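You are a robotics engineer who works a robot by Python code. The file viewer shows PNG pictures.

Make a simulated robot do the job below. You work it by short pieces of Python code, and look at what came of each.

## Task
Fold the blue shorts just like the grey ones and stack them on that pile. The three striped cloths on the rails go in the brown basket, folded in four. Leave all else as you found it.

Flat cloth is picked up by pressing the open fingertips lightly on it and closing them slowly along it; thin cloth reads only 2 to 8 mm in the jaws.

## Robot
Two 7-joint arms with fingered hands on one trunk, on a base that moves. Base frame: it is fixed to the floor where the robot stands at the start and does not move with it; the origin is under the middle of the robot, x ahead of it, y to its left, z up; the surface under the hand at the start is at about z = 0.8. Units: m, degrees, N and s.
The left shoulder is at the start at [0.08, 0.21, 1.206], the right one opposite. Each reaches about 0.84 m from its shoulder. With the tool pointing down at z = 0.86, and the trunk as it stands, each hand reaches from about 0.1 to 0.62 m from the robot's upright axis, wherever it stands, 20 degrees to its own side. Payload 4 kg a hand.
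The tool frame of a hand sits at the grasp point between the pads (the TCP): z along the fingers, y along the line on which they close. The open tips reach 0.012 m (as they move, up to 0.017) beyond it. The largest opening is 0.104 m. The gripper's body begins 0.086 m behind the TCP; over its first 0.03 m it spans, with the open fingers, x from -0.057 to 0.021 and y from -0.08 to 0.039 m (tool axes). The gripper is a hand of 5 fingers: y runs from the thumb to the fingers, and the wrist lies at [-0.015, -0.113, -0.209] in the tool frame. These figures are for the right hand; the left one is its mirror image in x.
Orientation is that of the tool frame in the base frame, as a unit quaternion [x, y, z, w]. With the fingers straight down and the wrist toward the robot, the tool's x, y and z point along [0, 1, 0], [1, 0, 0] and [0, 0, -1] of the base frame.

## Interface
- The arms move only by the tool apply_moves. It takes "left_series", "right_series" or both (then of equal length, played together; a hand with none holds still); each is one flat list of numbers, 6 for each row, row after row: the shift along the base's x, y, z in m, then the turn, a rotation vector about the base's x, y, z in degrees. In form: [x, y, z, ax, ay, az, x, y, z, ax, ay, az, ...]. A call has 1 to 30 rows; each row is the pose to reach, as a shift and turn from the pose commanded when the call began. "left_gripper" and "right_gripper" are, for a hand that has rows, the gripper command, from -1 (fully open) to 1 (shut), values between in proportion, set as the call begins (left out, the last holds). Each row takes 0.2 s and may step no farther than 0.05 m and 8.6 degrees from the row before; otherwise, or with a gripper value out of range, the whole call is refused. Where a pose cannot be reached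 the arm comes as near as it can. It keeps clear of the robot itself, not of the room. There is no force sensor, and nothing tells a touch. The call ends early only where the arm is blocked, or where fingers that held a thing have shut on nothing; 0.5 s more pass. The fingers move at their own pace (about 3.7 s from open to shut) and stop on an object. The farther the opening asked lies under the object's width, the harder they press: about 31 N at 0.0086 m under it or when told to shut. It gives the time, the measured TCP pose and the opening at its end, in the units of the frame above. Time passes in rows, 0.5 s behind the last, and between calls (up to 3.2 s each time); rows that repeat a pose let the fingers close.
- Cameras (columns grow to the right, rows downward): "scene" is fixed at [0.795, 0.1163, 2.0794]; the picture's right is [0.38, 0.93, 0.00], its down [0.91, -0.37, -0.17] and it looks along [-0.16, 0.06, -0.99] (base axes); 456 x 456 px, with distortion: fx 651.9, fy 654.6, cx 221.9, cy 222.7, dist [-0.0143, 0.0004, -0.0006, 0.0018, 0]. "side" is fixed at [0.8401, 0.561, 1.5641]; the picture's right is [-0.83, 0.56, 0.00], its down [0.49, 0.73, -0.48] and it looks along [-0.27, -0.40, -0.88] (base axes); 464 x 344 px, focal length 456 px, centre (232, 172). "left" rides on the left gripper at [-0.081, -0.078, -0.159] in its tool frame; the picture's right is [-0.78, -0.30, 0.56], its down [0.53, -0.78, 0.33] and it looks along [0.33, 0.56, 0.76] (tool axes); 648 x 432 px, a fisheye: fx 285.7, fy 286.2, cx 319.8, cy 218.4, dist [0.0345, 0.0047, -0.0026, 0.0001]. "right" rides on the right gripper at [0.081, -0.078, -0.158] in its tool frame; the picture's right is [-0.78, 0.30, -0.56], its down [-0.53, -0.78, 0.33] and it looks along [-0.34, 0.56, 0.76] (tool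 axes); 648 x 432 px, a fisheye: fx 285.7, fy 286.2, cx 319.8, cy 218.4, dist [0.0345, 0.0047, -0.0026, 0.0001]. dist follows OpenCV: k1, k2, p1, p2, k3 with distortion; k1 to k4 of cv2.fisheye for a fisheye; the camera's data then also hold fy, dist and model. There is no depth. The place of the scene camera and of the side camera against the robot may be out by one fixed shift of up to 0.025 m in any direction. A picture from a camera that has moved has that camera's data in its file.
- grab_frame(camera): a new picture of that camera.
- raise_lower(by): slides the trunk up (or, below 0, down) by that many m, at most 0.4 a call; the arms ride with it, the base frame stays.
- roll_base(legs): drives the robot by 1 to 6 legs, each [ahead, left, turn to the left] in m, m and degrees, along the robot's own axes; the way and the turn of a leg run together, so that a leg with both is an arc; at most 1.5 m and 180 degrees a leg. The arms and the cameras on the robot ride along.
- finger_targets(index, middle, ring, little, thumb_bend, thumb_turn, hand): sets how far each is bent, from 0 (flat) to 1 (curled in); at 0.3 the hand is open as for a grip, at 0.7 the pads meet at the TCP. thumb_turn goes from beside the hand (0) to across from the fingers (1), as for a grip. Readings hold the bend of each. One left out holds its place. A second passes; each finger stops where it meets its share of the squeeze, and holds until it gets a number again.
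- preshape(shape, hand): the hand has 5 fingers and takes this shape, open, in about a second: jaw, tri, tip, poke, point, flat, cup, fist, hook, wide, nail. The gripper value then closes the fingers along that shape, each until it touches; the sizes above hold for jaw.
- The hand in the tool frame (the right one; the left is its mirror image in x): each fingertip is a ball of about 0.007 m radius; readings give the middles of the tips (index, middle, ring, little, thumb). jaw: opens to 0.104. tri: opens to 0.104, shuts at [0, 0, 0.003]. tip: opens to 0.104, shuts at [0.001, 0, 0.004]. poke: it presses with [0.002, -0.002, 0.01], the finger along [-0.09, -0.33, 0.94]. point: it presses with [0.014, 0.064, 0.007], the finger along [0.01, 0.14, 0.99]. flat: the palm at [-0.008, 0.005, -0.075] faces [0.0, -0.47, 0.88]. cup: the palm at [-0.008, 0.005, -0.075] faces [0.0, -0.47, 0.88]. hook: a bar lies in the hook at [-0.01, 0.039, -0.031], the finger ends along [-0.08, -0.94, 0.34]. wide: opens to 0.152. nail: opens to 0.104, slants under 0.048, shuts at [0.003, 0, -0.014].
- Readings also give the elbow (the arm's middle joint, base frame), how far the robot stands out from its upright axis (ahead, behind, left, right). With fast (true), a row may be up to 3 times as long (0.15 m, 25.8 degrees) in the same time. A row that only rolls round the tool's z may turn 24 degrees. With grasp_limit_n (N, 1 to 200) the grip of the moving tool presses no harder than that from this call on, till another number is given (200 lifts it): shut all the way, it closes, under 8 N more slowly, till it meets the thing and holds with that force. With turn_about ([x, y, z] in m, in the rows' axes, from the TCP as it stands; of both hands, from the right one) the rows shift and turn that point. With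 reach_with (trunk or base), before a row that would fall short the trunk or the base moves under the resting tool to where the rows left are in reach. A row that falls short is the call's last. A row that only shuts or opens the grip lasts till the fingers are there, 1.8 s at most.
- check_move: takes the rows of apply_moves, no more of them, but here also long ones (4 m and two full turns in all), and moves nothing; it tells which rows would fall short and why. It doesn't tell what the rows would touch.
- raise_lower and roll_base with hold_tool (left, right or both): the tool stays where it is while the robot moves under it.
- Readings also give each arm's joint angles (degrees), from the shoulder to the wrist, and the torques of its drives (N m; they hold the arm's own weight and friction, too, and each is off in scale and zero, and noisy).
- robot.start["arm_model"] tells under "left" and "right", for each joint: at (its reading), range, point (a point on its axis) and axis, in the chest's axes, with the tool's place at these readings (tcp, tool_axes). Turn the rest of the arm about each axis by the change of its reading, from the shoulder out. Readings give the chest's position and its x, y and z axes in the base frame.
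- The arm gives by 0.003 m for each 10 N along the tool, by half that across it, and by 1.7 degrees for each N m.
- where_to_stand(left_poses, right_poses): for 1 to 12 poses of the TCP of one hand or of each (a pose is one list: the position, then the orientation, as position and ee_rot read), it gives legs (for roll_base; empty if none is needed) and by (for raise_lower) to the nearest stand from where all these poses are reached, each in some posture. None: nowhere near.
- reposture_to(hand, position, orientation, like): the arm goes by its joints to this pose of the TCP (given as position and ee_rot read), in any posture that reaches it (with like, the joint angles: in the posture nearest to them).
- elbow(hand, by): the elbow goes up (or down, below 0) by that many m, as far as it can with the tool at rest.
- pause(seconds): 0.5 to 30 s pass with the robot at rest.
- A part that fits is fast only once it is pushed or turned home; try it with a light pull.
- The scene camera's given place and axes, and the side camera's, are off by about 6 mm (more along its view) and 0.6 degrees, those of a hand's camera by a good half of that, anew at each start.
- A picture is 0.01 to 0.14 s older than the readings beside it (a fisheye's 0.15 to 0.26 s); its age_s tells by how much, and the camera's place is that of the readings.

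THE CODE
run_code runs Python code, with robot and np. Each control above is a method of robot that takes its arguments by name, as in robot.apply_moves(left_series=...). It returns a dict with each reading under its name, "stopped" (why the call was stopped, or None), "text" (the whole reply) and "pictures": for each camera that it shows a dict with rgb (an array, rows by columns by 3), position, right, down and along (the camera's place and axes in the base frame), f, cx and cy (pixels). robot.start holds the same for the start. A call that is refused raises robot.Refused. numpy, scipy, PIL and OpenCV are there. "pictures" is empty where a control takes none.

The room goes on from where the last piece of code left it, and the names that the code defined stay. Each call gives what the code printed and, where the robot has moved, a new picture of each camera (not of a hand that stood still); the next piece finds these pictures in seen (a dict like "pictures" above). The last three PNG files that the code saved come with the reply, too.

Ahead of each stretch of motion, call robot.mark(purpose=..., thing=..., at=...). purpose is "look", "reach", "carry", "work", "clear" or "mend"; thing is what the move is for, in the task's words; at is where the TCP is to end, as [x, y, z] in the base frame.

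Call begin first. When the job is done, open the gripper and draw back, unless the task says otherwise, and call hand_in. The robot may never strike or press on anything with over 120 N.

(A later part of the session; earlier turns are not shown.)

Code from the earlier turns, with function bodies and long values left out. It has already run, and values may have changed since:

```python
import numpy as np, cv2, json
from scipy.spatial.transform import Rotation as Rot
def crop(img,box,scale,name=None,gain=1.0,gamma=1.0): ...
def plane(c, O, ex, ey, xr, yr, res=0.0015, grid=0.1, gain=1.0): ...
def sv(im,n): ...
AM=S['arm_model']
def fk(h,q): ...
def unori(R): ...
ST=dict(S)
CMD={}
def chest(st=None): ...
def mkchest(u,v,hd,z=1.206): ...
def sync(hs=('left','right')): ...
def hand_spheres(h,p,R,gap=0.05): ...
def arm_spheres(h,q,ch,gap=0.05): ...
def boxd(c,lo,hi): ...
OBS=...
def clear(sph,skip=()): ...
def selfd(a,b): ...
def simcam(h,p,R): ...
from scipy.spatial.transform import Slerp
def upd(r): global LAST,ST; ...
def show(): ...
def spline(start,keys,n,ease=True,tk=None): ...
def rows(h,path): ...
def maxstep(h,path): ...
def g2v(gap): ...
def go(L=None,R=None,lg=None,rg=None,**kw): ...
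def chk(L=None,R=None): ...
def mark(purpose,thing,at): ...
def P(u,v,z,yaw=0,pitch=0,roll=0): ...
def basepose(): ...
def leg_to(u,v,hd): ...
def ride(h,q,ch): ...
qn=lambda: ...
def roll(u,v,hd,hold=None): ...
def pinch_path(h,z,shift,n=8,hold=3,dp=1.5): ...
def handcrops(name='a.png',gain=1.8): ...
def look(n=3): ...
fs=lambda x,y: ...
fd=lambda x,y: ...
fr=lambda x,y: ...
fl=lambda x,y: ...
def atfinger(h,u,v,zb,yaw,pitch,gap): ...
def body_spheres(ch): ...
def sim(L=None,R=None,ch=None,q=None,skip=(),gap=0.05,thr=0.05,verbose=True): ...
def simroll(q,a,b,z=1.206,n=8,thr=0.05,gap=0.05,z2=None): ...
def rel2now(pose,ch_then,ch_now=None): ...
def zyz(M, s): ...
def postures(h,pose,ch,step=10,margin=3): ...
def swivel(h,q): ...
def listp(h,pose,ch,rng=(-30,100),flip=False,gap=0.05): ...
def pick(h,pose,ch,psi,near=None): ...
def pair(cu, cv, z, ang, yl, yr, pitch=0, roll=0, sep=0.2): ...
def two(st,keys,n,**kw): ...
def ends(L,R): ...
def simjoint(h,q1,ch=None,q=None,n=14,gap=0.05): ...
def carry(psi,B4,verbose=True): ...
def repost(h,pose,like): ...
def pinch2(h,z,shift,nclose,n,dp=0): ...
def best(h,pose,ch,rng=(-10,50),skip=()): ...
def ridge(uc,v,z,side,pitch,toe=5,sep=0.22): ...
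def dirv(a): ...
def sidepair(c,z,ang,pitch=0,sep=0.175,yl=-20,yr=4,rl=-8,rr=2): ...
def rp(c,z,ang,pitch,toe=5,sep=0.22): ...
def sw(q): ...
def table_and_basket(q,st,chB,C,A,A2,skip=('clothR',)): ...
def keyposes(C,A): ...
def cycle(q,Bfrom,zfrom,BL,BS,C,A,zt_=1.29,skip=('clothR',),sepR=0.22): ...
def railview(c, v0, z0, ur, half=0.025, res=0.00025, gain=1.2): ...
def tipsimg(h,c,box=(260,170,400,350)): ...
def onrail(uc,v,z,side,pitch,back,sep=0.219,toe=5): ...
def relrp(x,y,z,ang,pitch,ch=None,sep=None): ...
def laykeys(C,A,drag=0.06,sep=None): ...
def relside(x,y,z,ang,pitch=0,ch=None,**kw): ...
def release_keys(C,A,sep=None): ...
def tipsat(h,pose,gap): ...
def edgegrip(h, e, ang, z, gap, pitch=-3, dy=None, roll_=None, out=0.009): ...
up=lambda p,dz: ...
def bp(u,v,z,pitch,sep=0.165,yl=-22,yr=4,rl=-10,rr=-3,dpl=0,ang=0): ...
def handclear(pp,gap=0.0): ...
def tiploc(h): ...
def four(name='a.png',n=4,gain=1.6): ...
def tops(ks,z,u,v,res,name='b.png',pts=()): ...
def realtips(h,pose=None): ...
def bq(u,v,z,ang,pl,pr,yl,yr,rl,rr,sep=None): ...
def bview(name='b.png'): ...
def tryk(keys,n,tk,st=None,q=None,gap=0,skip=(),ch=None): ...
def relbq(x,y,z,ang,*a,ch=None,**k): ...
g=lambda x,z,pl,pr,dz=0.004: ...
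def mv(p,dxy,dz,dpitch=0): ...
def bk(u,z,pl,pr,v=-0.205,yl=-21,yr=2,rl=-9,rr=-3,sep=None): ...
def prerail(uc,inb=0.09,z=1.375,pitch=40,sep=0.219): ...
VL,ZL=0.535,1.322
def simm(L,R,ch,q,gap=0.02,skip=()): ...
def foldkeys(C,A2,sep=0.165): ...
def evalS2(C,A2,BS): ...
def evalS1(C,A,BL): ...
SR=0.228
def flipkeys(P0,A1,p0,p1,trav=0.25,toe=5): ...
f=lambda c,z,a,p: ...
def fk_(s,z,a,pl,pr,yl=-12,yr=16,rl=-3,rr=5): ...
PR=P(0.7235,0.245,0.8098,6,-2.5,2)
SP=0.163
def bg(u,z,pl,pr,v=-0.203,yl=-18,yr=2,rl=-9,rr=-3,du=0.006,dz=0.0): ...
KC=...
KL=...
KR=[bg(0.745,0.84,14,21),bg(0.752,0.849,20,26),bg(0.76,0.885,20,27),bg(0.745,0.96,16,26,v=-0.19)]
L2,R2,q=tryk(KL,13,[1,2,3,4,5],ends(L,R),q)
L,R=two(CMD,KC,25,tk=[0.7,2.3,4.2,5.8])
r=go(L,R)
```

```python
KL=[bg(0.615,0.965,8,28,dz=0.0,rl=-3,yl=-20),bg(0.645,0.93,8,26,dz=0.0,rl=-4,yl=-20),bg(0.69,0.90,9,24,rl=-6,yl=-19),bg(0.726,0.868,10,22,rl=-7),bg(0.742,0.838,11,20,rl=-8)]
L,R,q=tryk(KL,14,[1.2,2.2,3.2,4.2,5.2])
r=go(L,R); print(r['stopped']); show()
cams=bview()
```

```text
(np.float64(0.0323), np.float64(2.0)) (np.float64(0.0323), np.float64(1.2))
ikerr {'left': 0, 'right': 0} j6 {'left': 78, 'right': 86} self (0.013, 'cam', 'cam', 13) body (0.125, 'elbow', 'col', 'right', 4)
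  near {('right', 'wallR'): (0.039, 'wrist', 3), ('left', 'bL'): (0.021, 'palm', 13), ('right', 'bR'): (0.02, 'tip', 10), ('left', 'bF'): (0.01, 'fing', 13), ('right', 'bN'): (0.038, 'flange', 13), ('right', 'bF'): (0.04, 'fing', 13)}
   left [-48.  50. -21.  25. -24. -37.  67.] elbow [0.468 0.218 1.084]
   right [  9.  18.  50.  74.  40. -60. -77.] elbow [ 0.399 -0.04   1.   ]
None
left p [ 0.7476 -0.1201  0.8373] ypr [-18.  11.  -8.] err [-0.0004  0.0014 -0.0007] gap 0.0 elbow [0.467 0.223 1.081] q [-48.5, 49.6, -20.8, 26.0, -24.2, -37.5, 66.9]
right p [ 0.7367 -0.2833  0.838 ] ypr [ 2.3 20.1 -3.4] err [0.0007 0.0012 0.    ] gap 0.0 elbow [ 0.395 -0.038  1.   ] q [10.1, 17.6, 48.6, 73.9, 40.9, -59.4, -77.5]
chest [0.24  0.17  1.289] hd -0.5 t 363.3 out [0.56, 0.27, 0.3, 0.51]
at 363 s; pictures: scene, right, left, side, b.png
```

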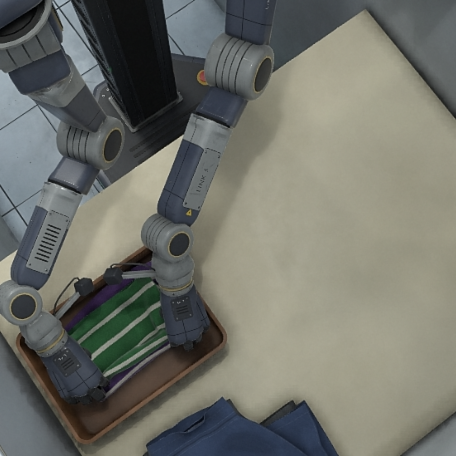

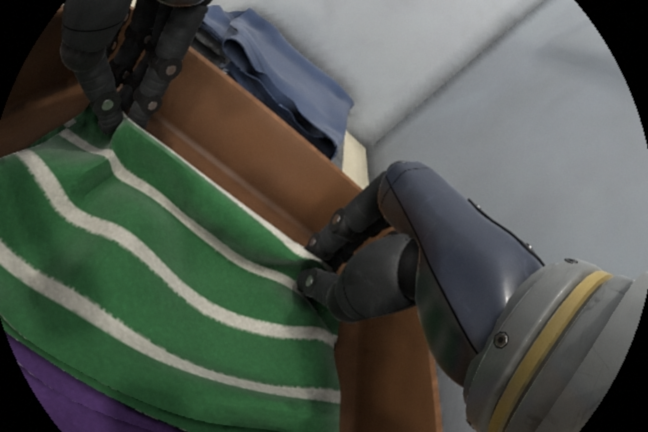

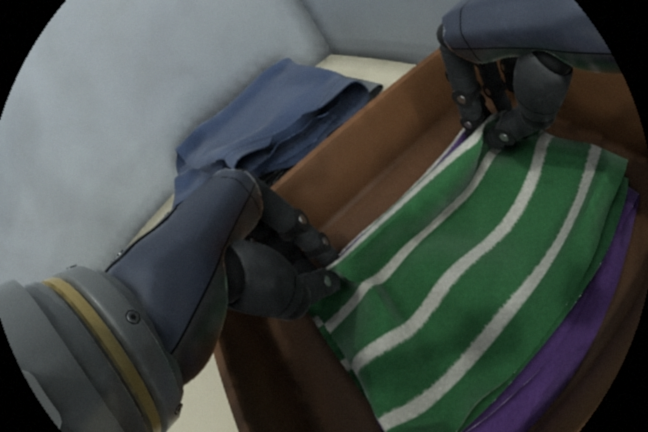

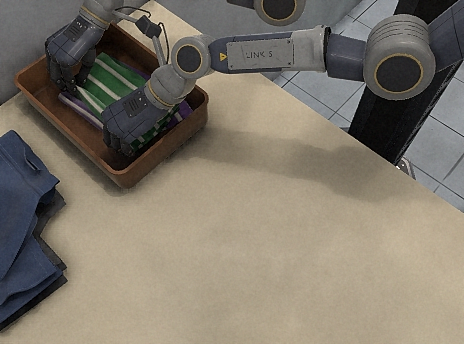

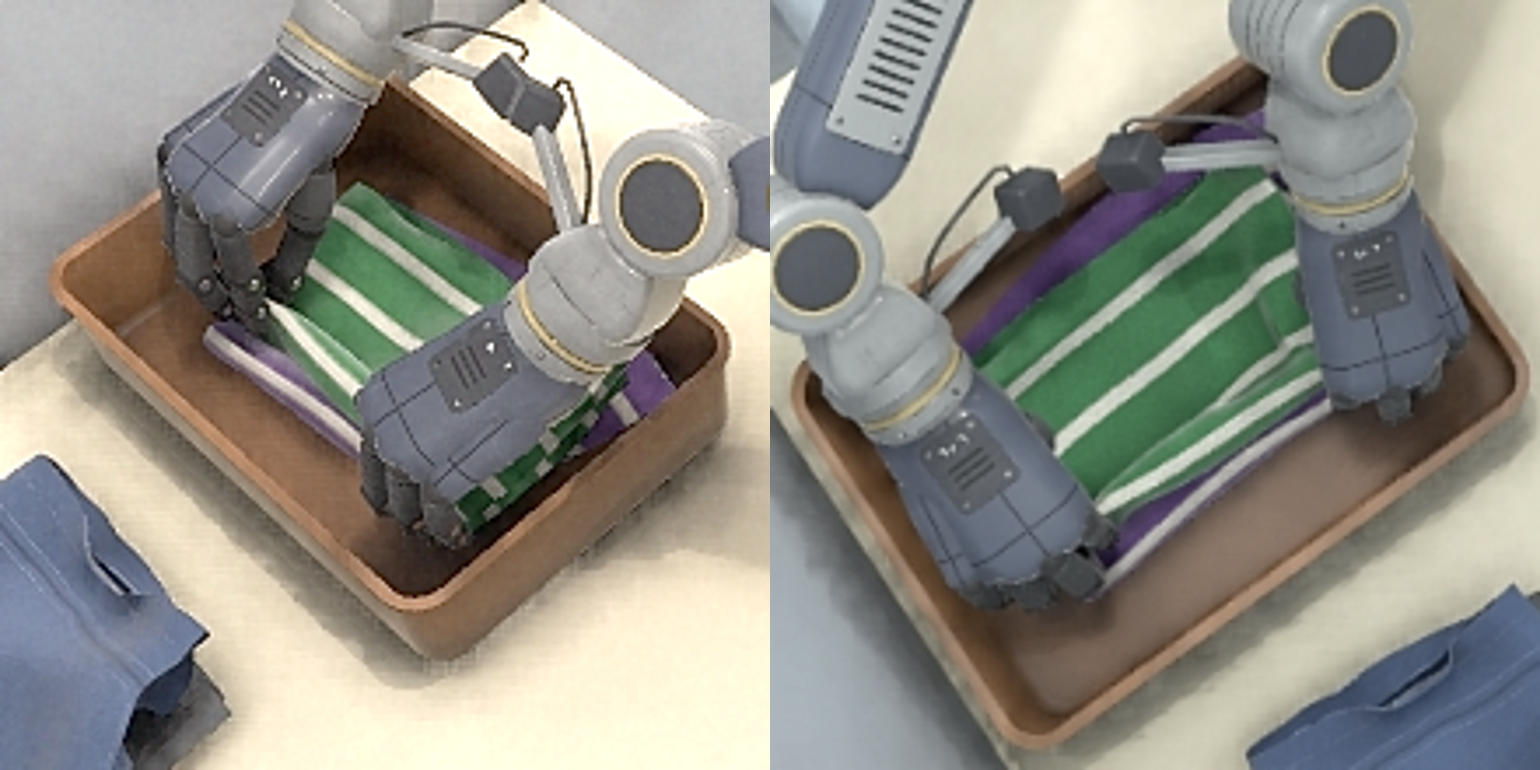

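```python
KR=[bg(0.745,0.84,14,21),bg(0.752,0.849,20,26),bg(0.76,0.885,20,27),bg(0.745,0.96,16,26,v=-0.19)]
L,R,q=tryk(KR,10,[2,3.5,4.6,6],gap=0.022)
cams=bview()
sv(cams['side']['rgb'],'a.png')
print(SR,VL)
```

```text
(np.float64(0.0323), np.float64(3.7)) (np.float64(0.0323), np.float64(3.1))
ikerr {'left': 0, 'right': 0} j6 {'left': 54, 'right': 70} self (0.014, 'cam', 'cam', 0) body (0.171, 'elbow', 'chest', 'left', 0)
  near {('left', 'bF'): (0.005, 'fing', 0), ('left', 'bL'): (0.019, 'palm', 2), ('right', 'wallR'): (0.039, 'wrist', 0), ('right', 'bN'): (0.035, 'flange', 4), ('right', 'bF'): (0.032, 'fing', 4), ('right', 'bR'): (0.021, 'tip', 0)}
   left [-43.  45. -21.  55. -19. -54.  53.] elbow [0.468 0.247 1.065]
   right [  8.  19.  48.  93.  39. -70. -63.] elbow [ 0.4   -0.038  1.   ]
0.228 0.535
at 363 s; pictures: b.png, a.png
```

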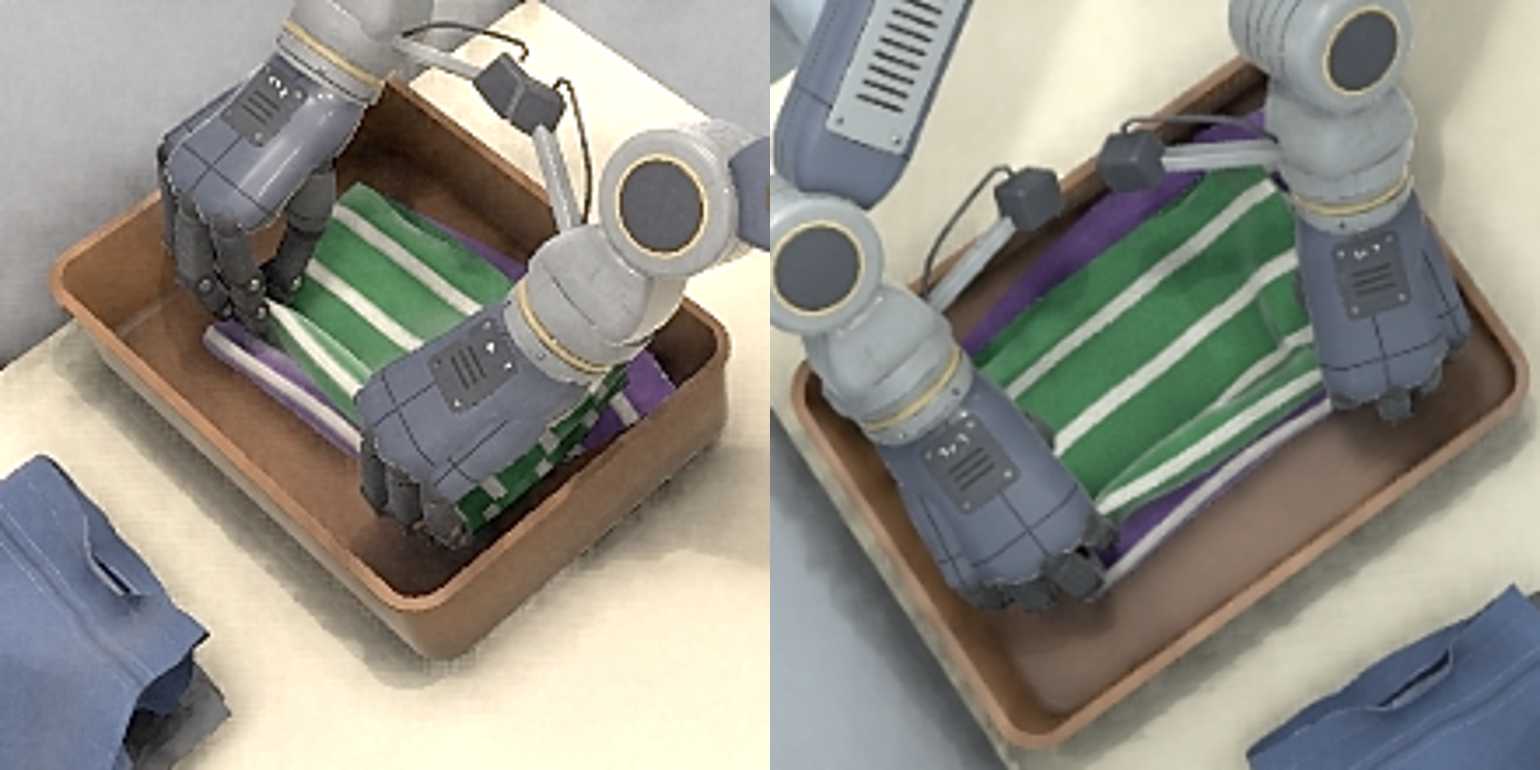

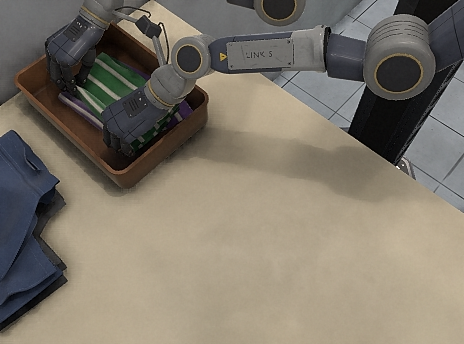

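```python
mark('clear','green striped cloth',L[-1][0])
go(L,R,0.022,0.022); show()
cams=bview(); four()
```

```text
left p [ 0.7517 -0.1067  0.9597] ypr [-18.   16.   -8.9] err [ 0.0007  0.0018 -0.0003] gap 0.023 elbow [0.467 0.25  1.063] q [-43.2, 44.8, -20.6, 55.8, -18.9, -54.8, 53.1]
right p [ 0.7396 -0.2707  0.96  ] ypr [ 2.  26.2 -2.9] err [0.0006 0.0008 0.    ] gap 0.0235 elbow [ 0.4   -0.034  1.001] q [7.1, 18.8, 49.0, 93.5, 39.2, -70.6, -63.4]
chest [0.24  0.17  1.289] hd -0.5 t 365.9 out [0.57, 0.27, 0.3, 0.5]
at 366 s; pictures: scene, right, left, side, b.png, a.png
```

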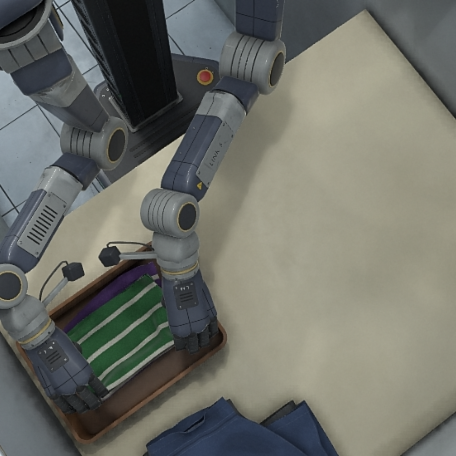

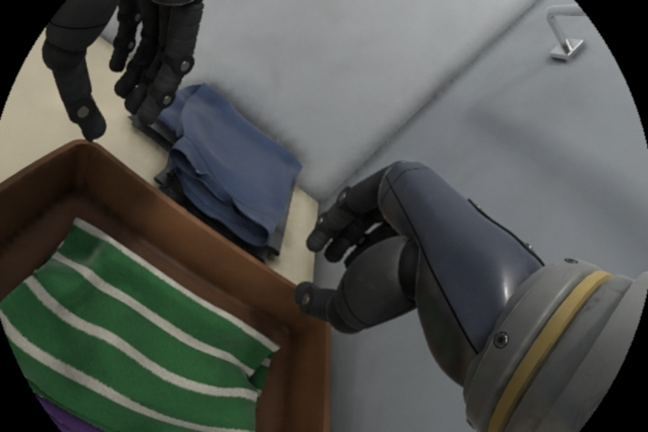

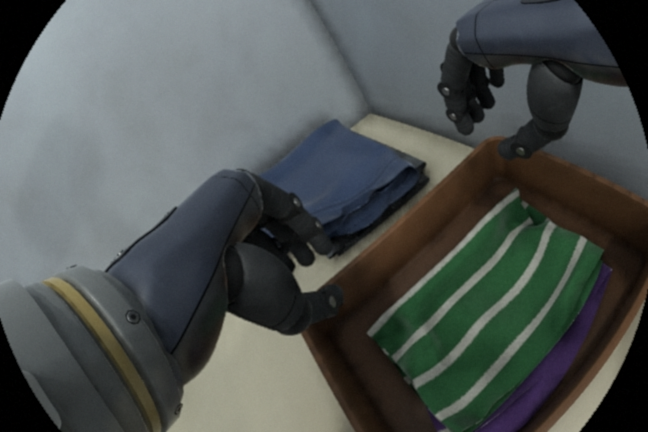

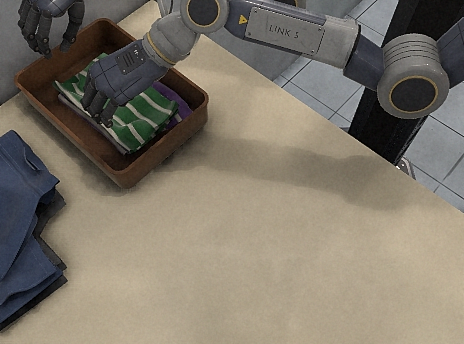

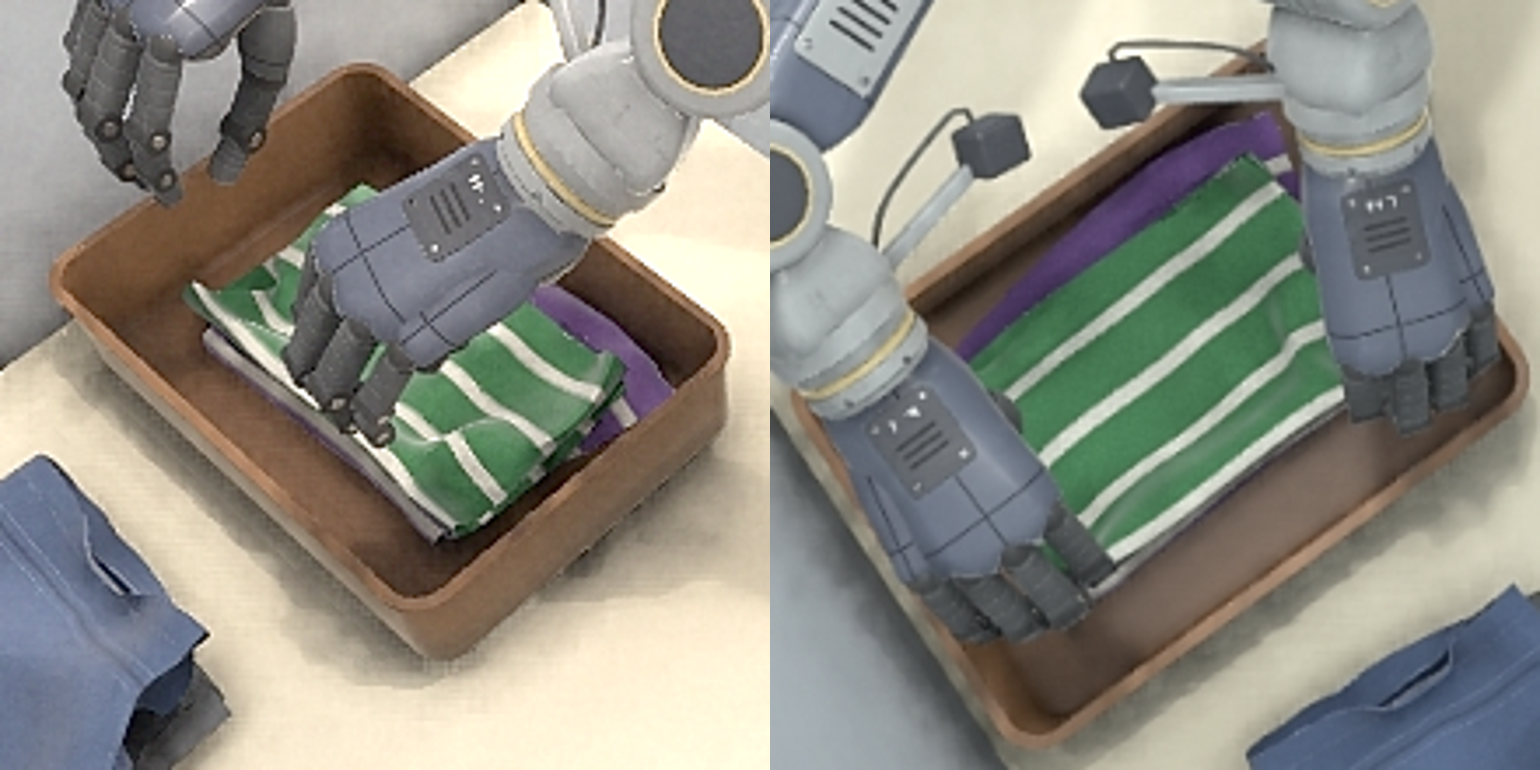

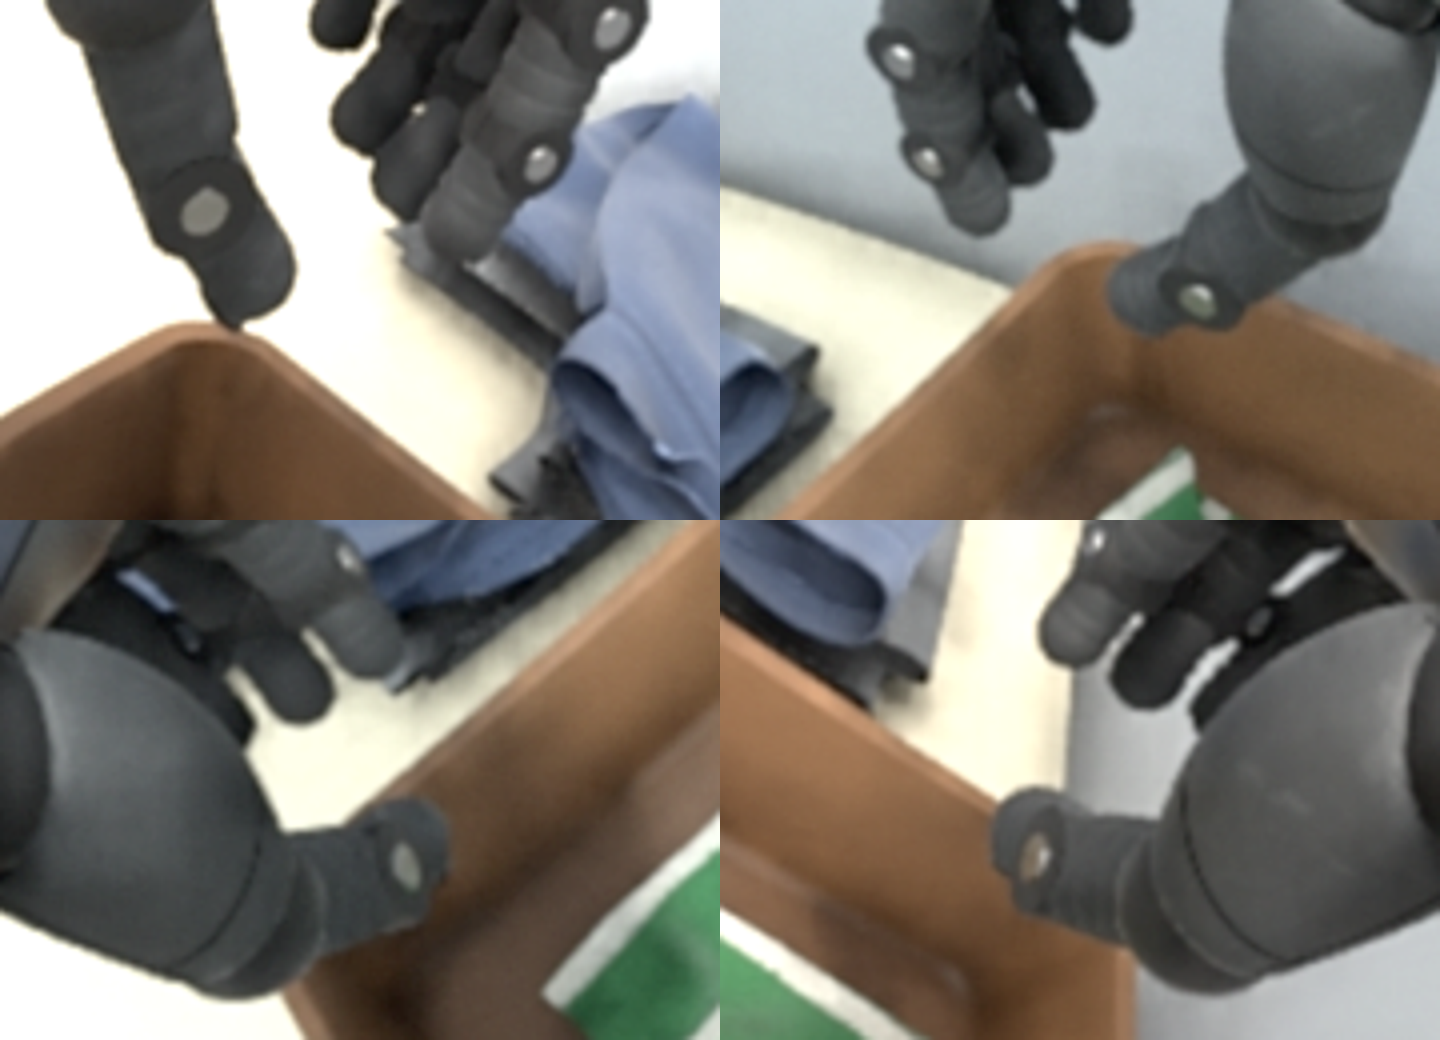

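```python
uc=0.42
BG=(0.016,-0.005,50)
chG=mkchest(*BG,1.449)
tgt=prerail(uc,0.10,1.372,sep=0.224)
for h,p in zip(('left','right'),tgt): print(h,best(h,p,chG))
chN=chest()
now=tuple(rel2now(p,chG,chN) for p in tgt)
print([(p[0].round(3),unori(p[1]).round()) for p in now])
mid=tuple(((CMD[h][0]+n[0])/2+[0,0,0.02],Slerp([0,1],Rot.from_matrix([CMD[h][1],n[1]]))(0.5).as_matrix()) for h,n in zip(('left','right'),now))
L,R,q=tryk([mid,now],20,[1,2],gap=0.035)
cur=(chN[0][0],chN[0][1],-0.5)
simroll(q,cur,cur,1.289,4,gap=0.035,z2=1.449)
ch,ps=simroll(q,cur,BG,1.449,12,gap=0.035)
print(OBS)
```

```text
left (1.41, -10, [-57, 44, 15, 97, -81, -87, 38], 0.258, 0.121)
right (3.04, 40, [35, 63, -46, 75, 83, -50, -32], 0.195, 0.256)
[(array([0.765, 0.225, 1.211]), array([34., 40.,  0.])), (array([0.908, 0.053, 1.21 ]), array([44., 40.,  0.]))]
(np.float64(0.0333), np.float64(4.9)) (np.float64(0.0353), np.float64(3.7))
ikerr {'left': 0, 'right': 0} j6 {'left': 105, 'right': 86} self (0.008, 'cam', 'cam', 7) body (0.124, 'wrist', 'chest', 'left', 13)
  near {}
   left [ -29.   46.  -23.   97.  -63. -105.   44.] elbow [0.499 0.288 1.066]
   right [ -8.  57.  29.  75.  39. -83. -51.] elbow [0.555 0.002 1.111]
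roll near {} {'left': (array([0.765, 0.225, 1.372]), array([35., 40.,  0.])), 'right': (array([0.908, 0.052, 1.372]), array([44., 40., -0.]))}
roll near {} {'left': (array([0.308, 0.435, 1.372]), array([85., 40.,  0.])), 'right': (array([0.532, 0.435, 1.372]), array([95., 40., -0.]))}
{'wallL': ([-2, 0.597, 0], [2, 1, 3]), 'wallR': ([-2, -1, 0], [2, -0.396, 3]), 'wallB': ([1.18, -1, 0], [2, 1, 3]), 'table': ([0.43, -0.4, 0.76], [1.2, 0.6, 0.8]), 'railL': ([0.2, 0.524, 1.29], [0.95, 0.6, 1.328]), 'railR': ([0.2, -0.4, 1.29], [0.95, -0.323, 1.328]), 'clothL': ([0.25, 0.505, 1.095], [0.57, 0.555, 1.335]), 'pile': ([0.88, -0.31, 0.8], [1.18, 0.0, 0.86]), 'bN': ([0.58, -0.365, 0.8], [0.592, -0.04, 0.876]), 'bF': ([0.81, -0.365, 0.8], [0.822, -0.04, 0.876]), 'bL': ([0.58, -0.051, 0.8], [0.822, -0.04, 0.876]), 'bR': ([0.58, -0.365, 0.8], [0.822, -0.355, 0.876])}
at 366 s; pictures: none, as the robot has not moved
```

```python
print(AM['left']['range'])
for BG in [(0.016,-0.005,50),(0.05,-0.01,55),(0.08,-0.02,58),(0.03,-0.02,50)]:
    chG=mkchest(*BG,1.449)
    now=tuple(rel2now(p,chG,chN) for p in tgt)
    mid=tuple(((CMD[h][0]+n[0])/2+[0,0,0.02],Slerp([0,1],Rot.from_matrix([CMD[h][1],n[1]]))(0.5).as_matrix()) for h,n in zip(('left','right'),now))
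    L,R=two(CMD,[mid,now],20,tk=[1,2])
    q,m=simm(L,R,chN,qn(),0.035); print(BG,m)
    st={'left':tgt[0],'right':tgt[1]}
    L2,R2=two(st,[onrail(uc,0.535,1.322,1,35,0.034,0.224),onrail(uc,0.535,1.322,1,35,0.003,0.224),onrail(uc,0.535,1.322,1,35,0.055,0.224),ridge(uc,VL-0.105,1.41,1,38,5,0.228)],16)
    q2,m=simm(L2,R2,chG,q,0.035,skip=('clothL','railL')); print('   ',m,{h:q2[h].round() for h in q2})
```

```text
[[-107.0, 107.0], [-66.0, 124.0], [-147.0, 147.0], [2.0, 147.0], [-164.0, 164.0], [-115.0, 115.0], [-172.0, 172.0]]
(0.016, -0.005, 50) {'ik': 0, 'j6': 105, 'self': 0.008, 'body': 0.124, 'obs': (0.052, 'l:clothL:shoulder'), 'j4': 57, 'jl': 9}
    {'ik': 0, 'j6': 109, 'self': 0.035, 'body': 0.125, 'obs': (0.034, 'l:wallL:tip'), 'j4': 50, 'jl': 5} {'left': array([ -30.,   53.,  -22.,   96.,  -61., -110.,   38.]), 'right': array([ -7.,  63.,  27.,  74.,  35., -87., -47.])}
(0.05, -0.01, 55) {'ik': 0, 'j6': 104, 'self': 0.011, 'body': 0.11, 'obs': (0.052, 'l:clothL:shoulder'), 'j4': 57, 'jl': 10}
    {'ik': 0, 'j6': 109, 'self': 0.035, 'body': 0.104, 'obs': (0.034, 'l:wallL:tip'), 'j4': 63, 'jl': 5} {'left': array([ -31.,   52.,  -22.,  100.,  -60., -109.,   36.]), 'right': array([ -7.,  59.,  28.,  85.,  34., -90., -43.])}
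(0.08, -0.02, 58) {'ik': 0, 'j6': 102, 'self': 0.013, 'body': 0.103, 'obs': (0.052, 'l:clothL:shoulder'), 'j4': 57, 'jl': 12}
    {'ik': 0, 'j6': 108, 'self': 0.035, 'body': 0.093, 'obs': (0.034, 'l:wallL:tip'), 'j4': 69, 'jl': 6} {'left': array([ -30.,   50.,  -22.,  104.,  -58., -108.,   34.]), 'right': array([ -8.,  57.,  28.,  91.,  32., -91., -40.])}
(0.03, -0.02, 50) {'ik': 0, 'j6': 103, 'self': 0.008, 'body': 0.127, 'obs': (0.052, 'l:clothL:shoulder'), 'j4': 57, 'jl': 11}
    {'ik': 0, 'j6': 108, 'self': 0.035, 'body': 0.126, 'obs': (0.034, 'l:wallL:tip'), 'j4': 49, 'jl': 6} {'left': array([ -27.,   52.,  -21.,   99.,  -60., -108.,   36.]), 'right': array([ -9.,  63.,  26.,  74.,  34., -85., -46.])}
at 366 s; pictures: none, as the robot has not moved
```

```python
BG=(0.025,-0.008,51)
chG=mkchest(*BG,1.449)
now=tuple(rel2now(p,chG,chN) for p in tgt)
mid=tuple(((CMD[h][0]+n[0])/2+[0,0,0.02],Slerp([0,1],Rot.from_matrix([CMD[h][1],n[1]]))(0.5).as_matrix()) for h,n in zip(('left','right'),now))
L,R,q=tryk([mid,now],16,[1,2],gap=0.035)
chk(L,R)
mark('reach','red striped cloth',L[-1][0])
go(L,R,0.035,0.035); show()
```

```text
(np.float64(0.0416), np.float64(6.0)) (np.float64(0.0437), np.float64(4.5))
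ikerr {'left': 0, 'right': 0} j6 {'left': 105, 'right': 86} self (0.009, 'cam', 'cam', 5) body (0.122, 'wrist', 'chest', 'left', 10)
  near {}
   left [ -29.   45.  -23.   98.  -63. -105.   43.] elbow [0.497 0.289 1.064]
   right [ -9.  56.  29.  78.  38. -83. -50.] elbow [0.551 0.003 1.107]
check: every row is in reach
left p [0.7632 0.2257 1.2104] ypr [33.6 39.9  0.1] err [ 0.0004  0.0007 -0.0004] gap 0.0355 elbow [0.49  0.285 1.062] q [-31.0, 44.5, -20.8, 98.0, -64.5, -104.3, 42.8]
right p [0.9025 0.0509 1.2104] ypr [43.4 39.9  0.4] err [0.0001 0.0011 0.0003] gap 0.036 elbow [0.551 0.007 1.107] q [-8.9, 56.1, 29.4, 78.3, 38.3, -83.8, -50.1]
chest [0.241 0.171 1.289] hd -0.5 t 370.4 out [0.72, 0.27, 0.3, 0.34]
at 370 s; pictures: scene, right, left, side
```

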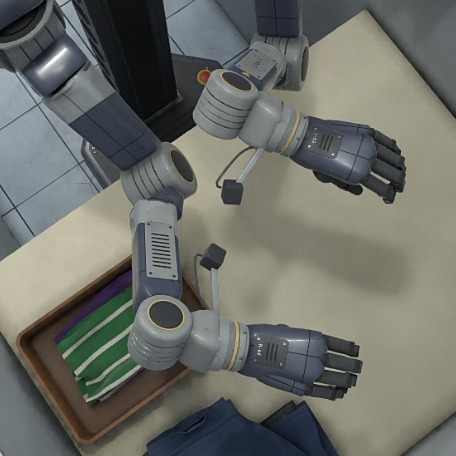

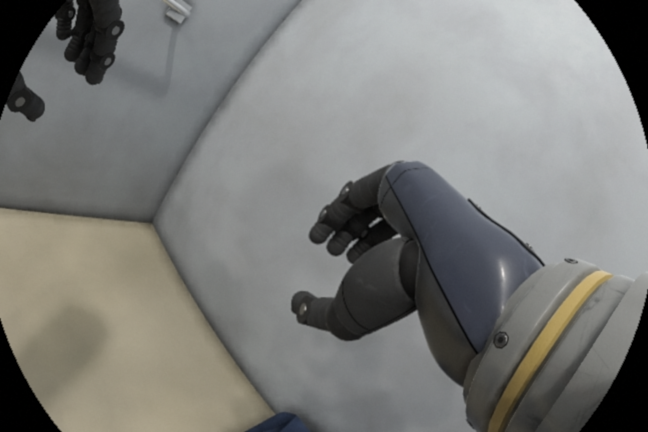

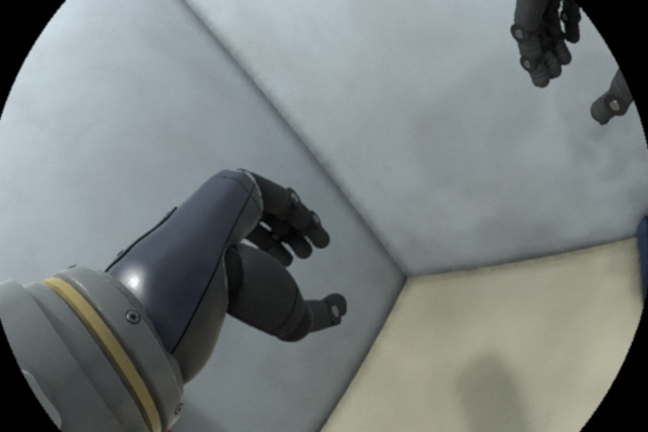

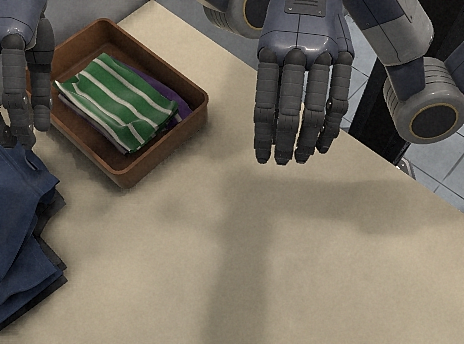

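```python
cur=basepose(); print(cur)
q=qn()
simroll(q,cur,cur,1.289,4,gap=0.035,z2=1.449)
ch,ps=simroll(q,cur,BG,1.449,12,gap=0.035)
mark('reach','red striped cloth',ps['left'][0])
upd(robot.raise_lower(by=0.16)); sync()
r=roll(*BG); show()
cams=look(4)
ims=[plane(cams[k],[0,VL,0],[1,0,0],[0,0,1],(0.2,0.65),(1.4,1.0),0.0008,0.05,1.4) for k in('left','right')]
sv(np.hstack(ims),'a.png')
```

```text
(np.float64(0.23805602142314067), np.float64(0.16930271901001828), -0.6000000000000014)
roll near {} {'left': (array([0.758, 0.221, 1.373]), array([33., 40., -0.])), 'right': (array([0.897, 0.046, 1.374]), array([43., 40.,  0.]))}
roll near {} {'left': (array([0.308, 0.431, 1.373]), array([85., 40., -0.])), 'right': (array([0.531, 0.432, 1.374]), array([95., 40.,  0.]))}
left p [0.306  0.4375 1.3707] ypr [85.4 40.   0.2] err [0. 0. 0.] gap 0.0355 elbow [0.092 0.26  1.222] q [-31.0, 44.4, -20.8, 98.1, -64.5, -104.3, 42.7]
right p [0.5297 0.4404 1.3704] ypr [95.4 39.9  0.4] err [0. 0. 0.] gap 0.036 elbow [0.348 0.137 1.268] q [-9.2, 56.2, 30.0, 78.3, 38.0, -83.9, -50.4]
chest [ 0.027 -0.007  1.449] hd 51.5 t 376.2 out [0.72, 0.27, 0.3, 0.34]
at 376 s; pictures: scene, right, left, side, a.png
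```

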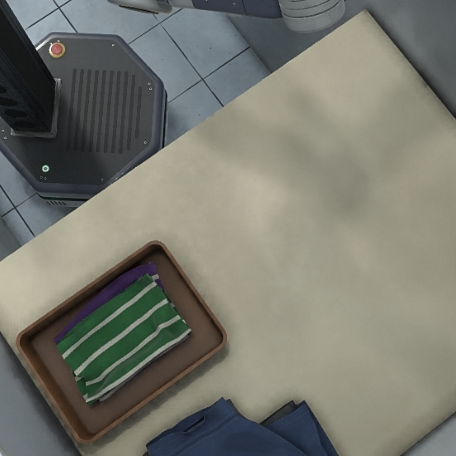

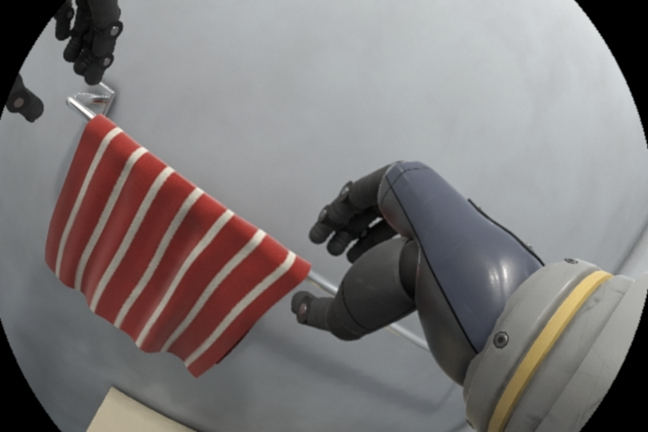

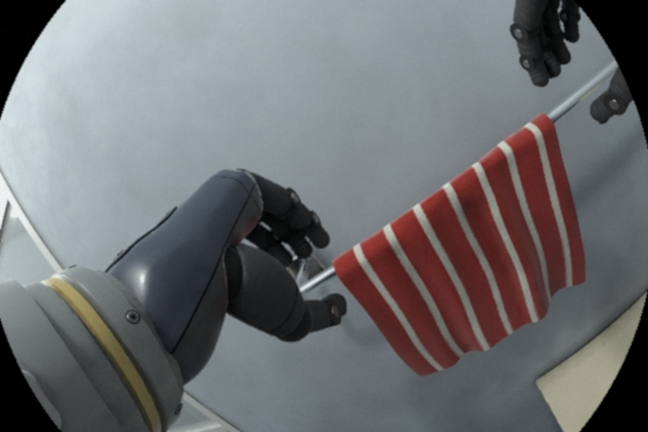

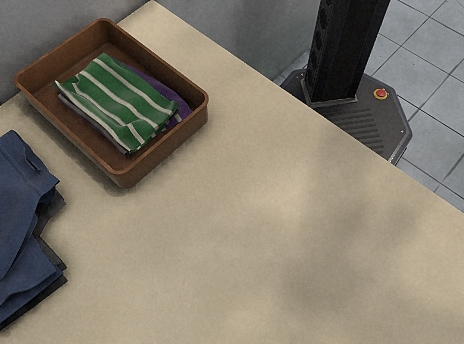

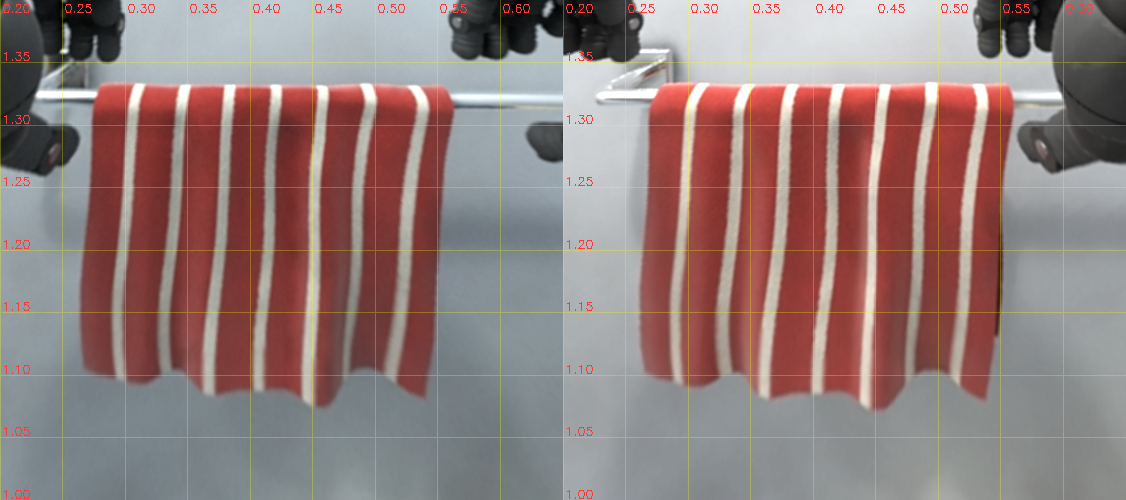

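```python
a=np.array(crop(cams['left']['rgb'],(270,220,370,320),7,None,1.4,0.8)); b=np.array(crop(cams['right']['rgb'],(50,55,150,155),7,None,1.2,0.9))
sv(np.hstack([a,b]),'a.png')
ims=[]
for k in('left','right'):
    im,n,cp=railview(cams[k],0.535,1.322,(0.21,0.62),0.03,0.0003); ims.append(im); print(k,n.round(2),cp.round(3))
sv(np.vstack(ims),'b.png')
```

```text
left [0.   0.41 0.91] [0.375 0.269 1.442]
right [0.   0.41 0.91] [0.465 0.272 1.442]
at 376 s; pictures: a.png, b.png
```

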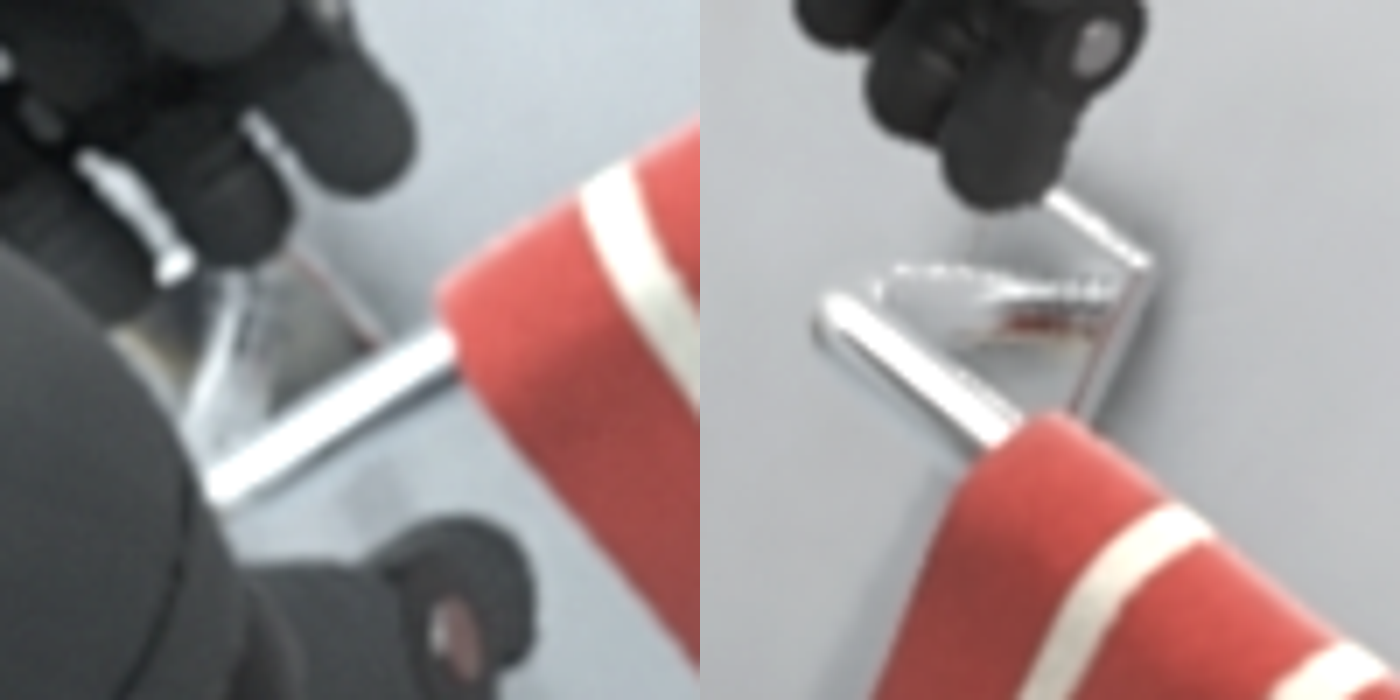

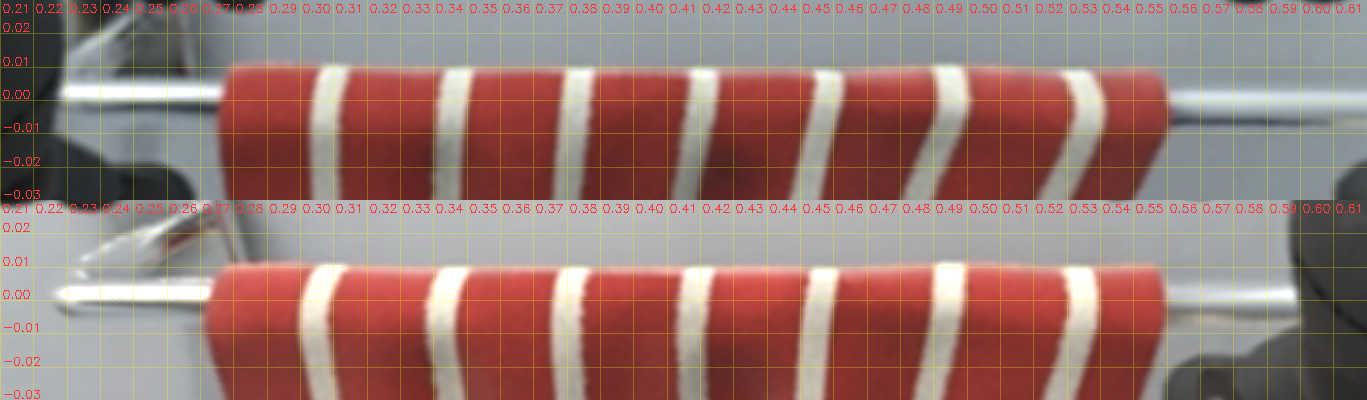

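```python
uc=0.418
K=[onrail(uc,0.535,1.322,1,35,0.034,0.224),onrail(uc,0.535,1.322,1,35,0.003,0.224)]
L,R,q=tryk(K,9,[1.4,2.4],gap=0.035,skip=('clothL',))
chk(L,R)
mark('reach','red striped cloth',L[-1][0])
go(L,R); show(); four()
```

```text
(np.float64(0.0217), np.float64(1.5)) (np.float64(0.021), np.float64(1.5))
ikerr {'left': 0, 'right': 0} j6 {'left': 102, 'right': 82} self (0.035, 'cam', 'cam', 7) body (0.137, 'wrist', 'chest', 'left', 0)
  near {('left', 'railL'): (-0.002, 'tip', 8), ('right', 'railL'): (-0.002, 'tip', 8), ('left', 'wallL'): (0.031, 'tip', 8), ('right', 'wallL'): (0.031, 'tip', 8)}
   left [-21.  42. -13.  92. -53. -90.  45.] elbow [0.069 0.283 1.213]
   right [-11.  63.  26.  55.  32. -68. -55.] elbow [0.351 0.157 1.297]
check: every row is in reach
left p [0.3054 0.5341 1.3244] ypr [85.5 35.1 -0.2] err [-0.0004  0.0008 -0.0001] gap 0.0355 elbow [0.068 0.282 1.213] q [-21.3, 41.7, -13.4, 92.8, -53.7, -90.6, 44.7]
right p [0.53   0.5343 1.3241] ypr [94.9 35.2  0.3] err [-0.0001  0.001  -0.0004] gap 0.036 elbow [0.349 0.156 1.295] q [-11.1, 62.4, 25.6, 55.9, 33.0, -68.1, -54.3]
chest [ 0.028 -0.006  1.449] hd 51.5 t 378.3 out [0.79, 0.27, 0.29, 0.29]
at 378 s; pictures: scene, right, left, side, a.png
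```

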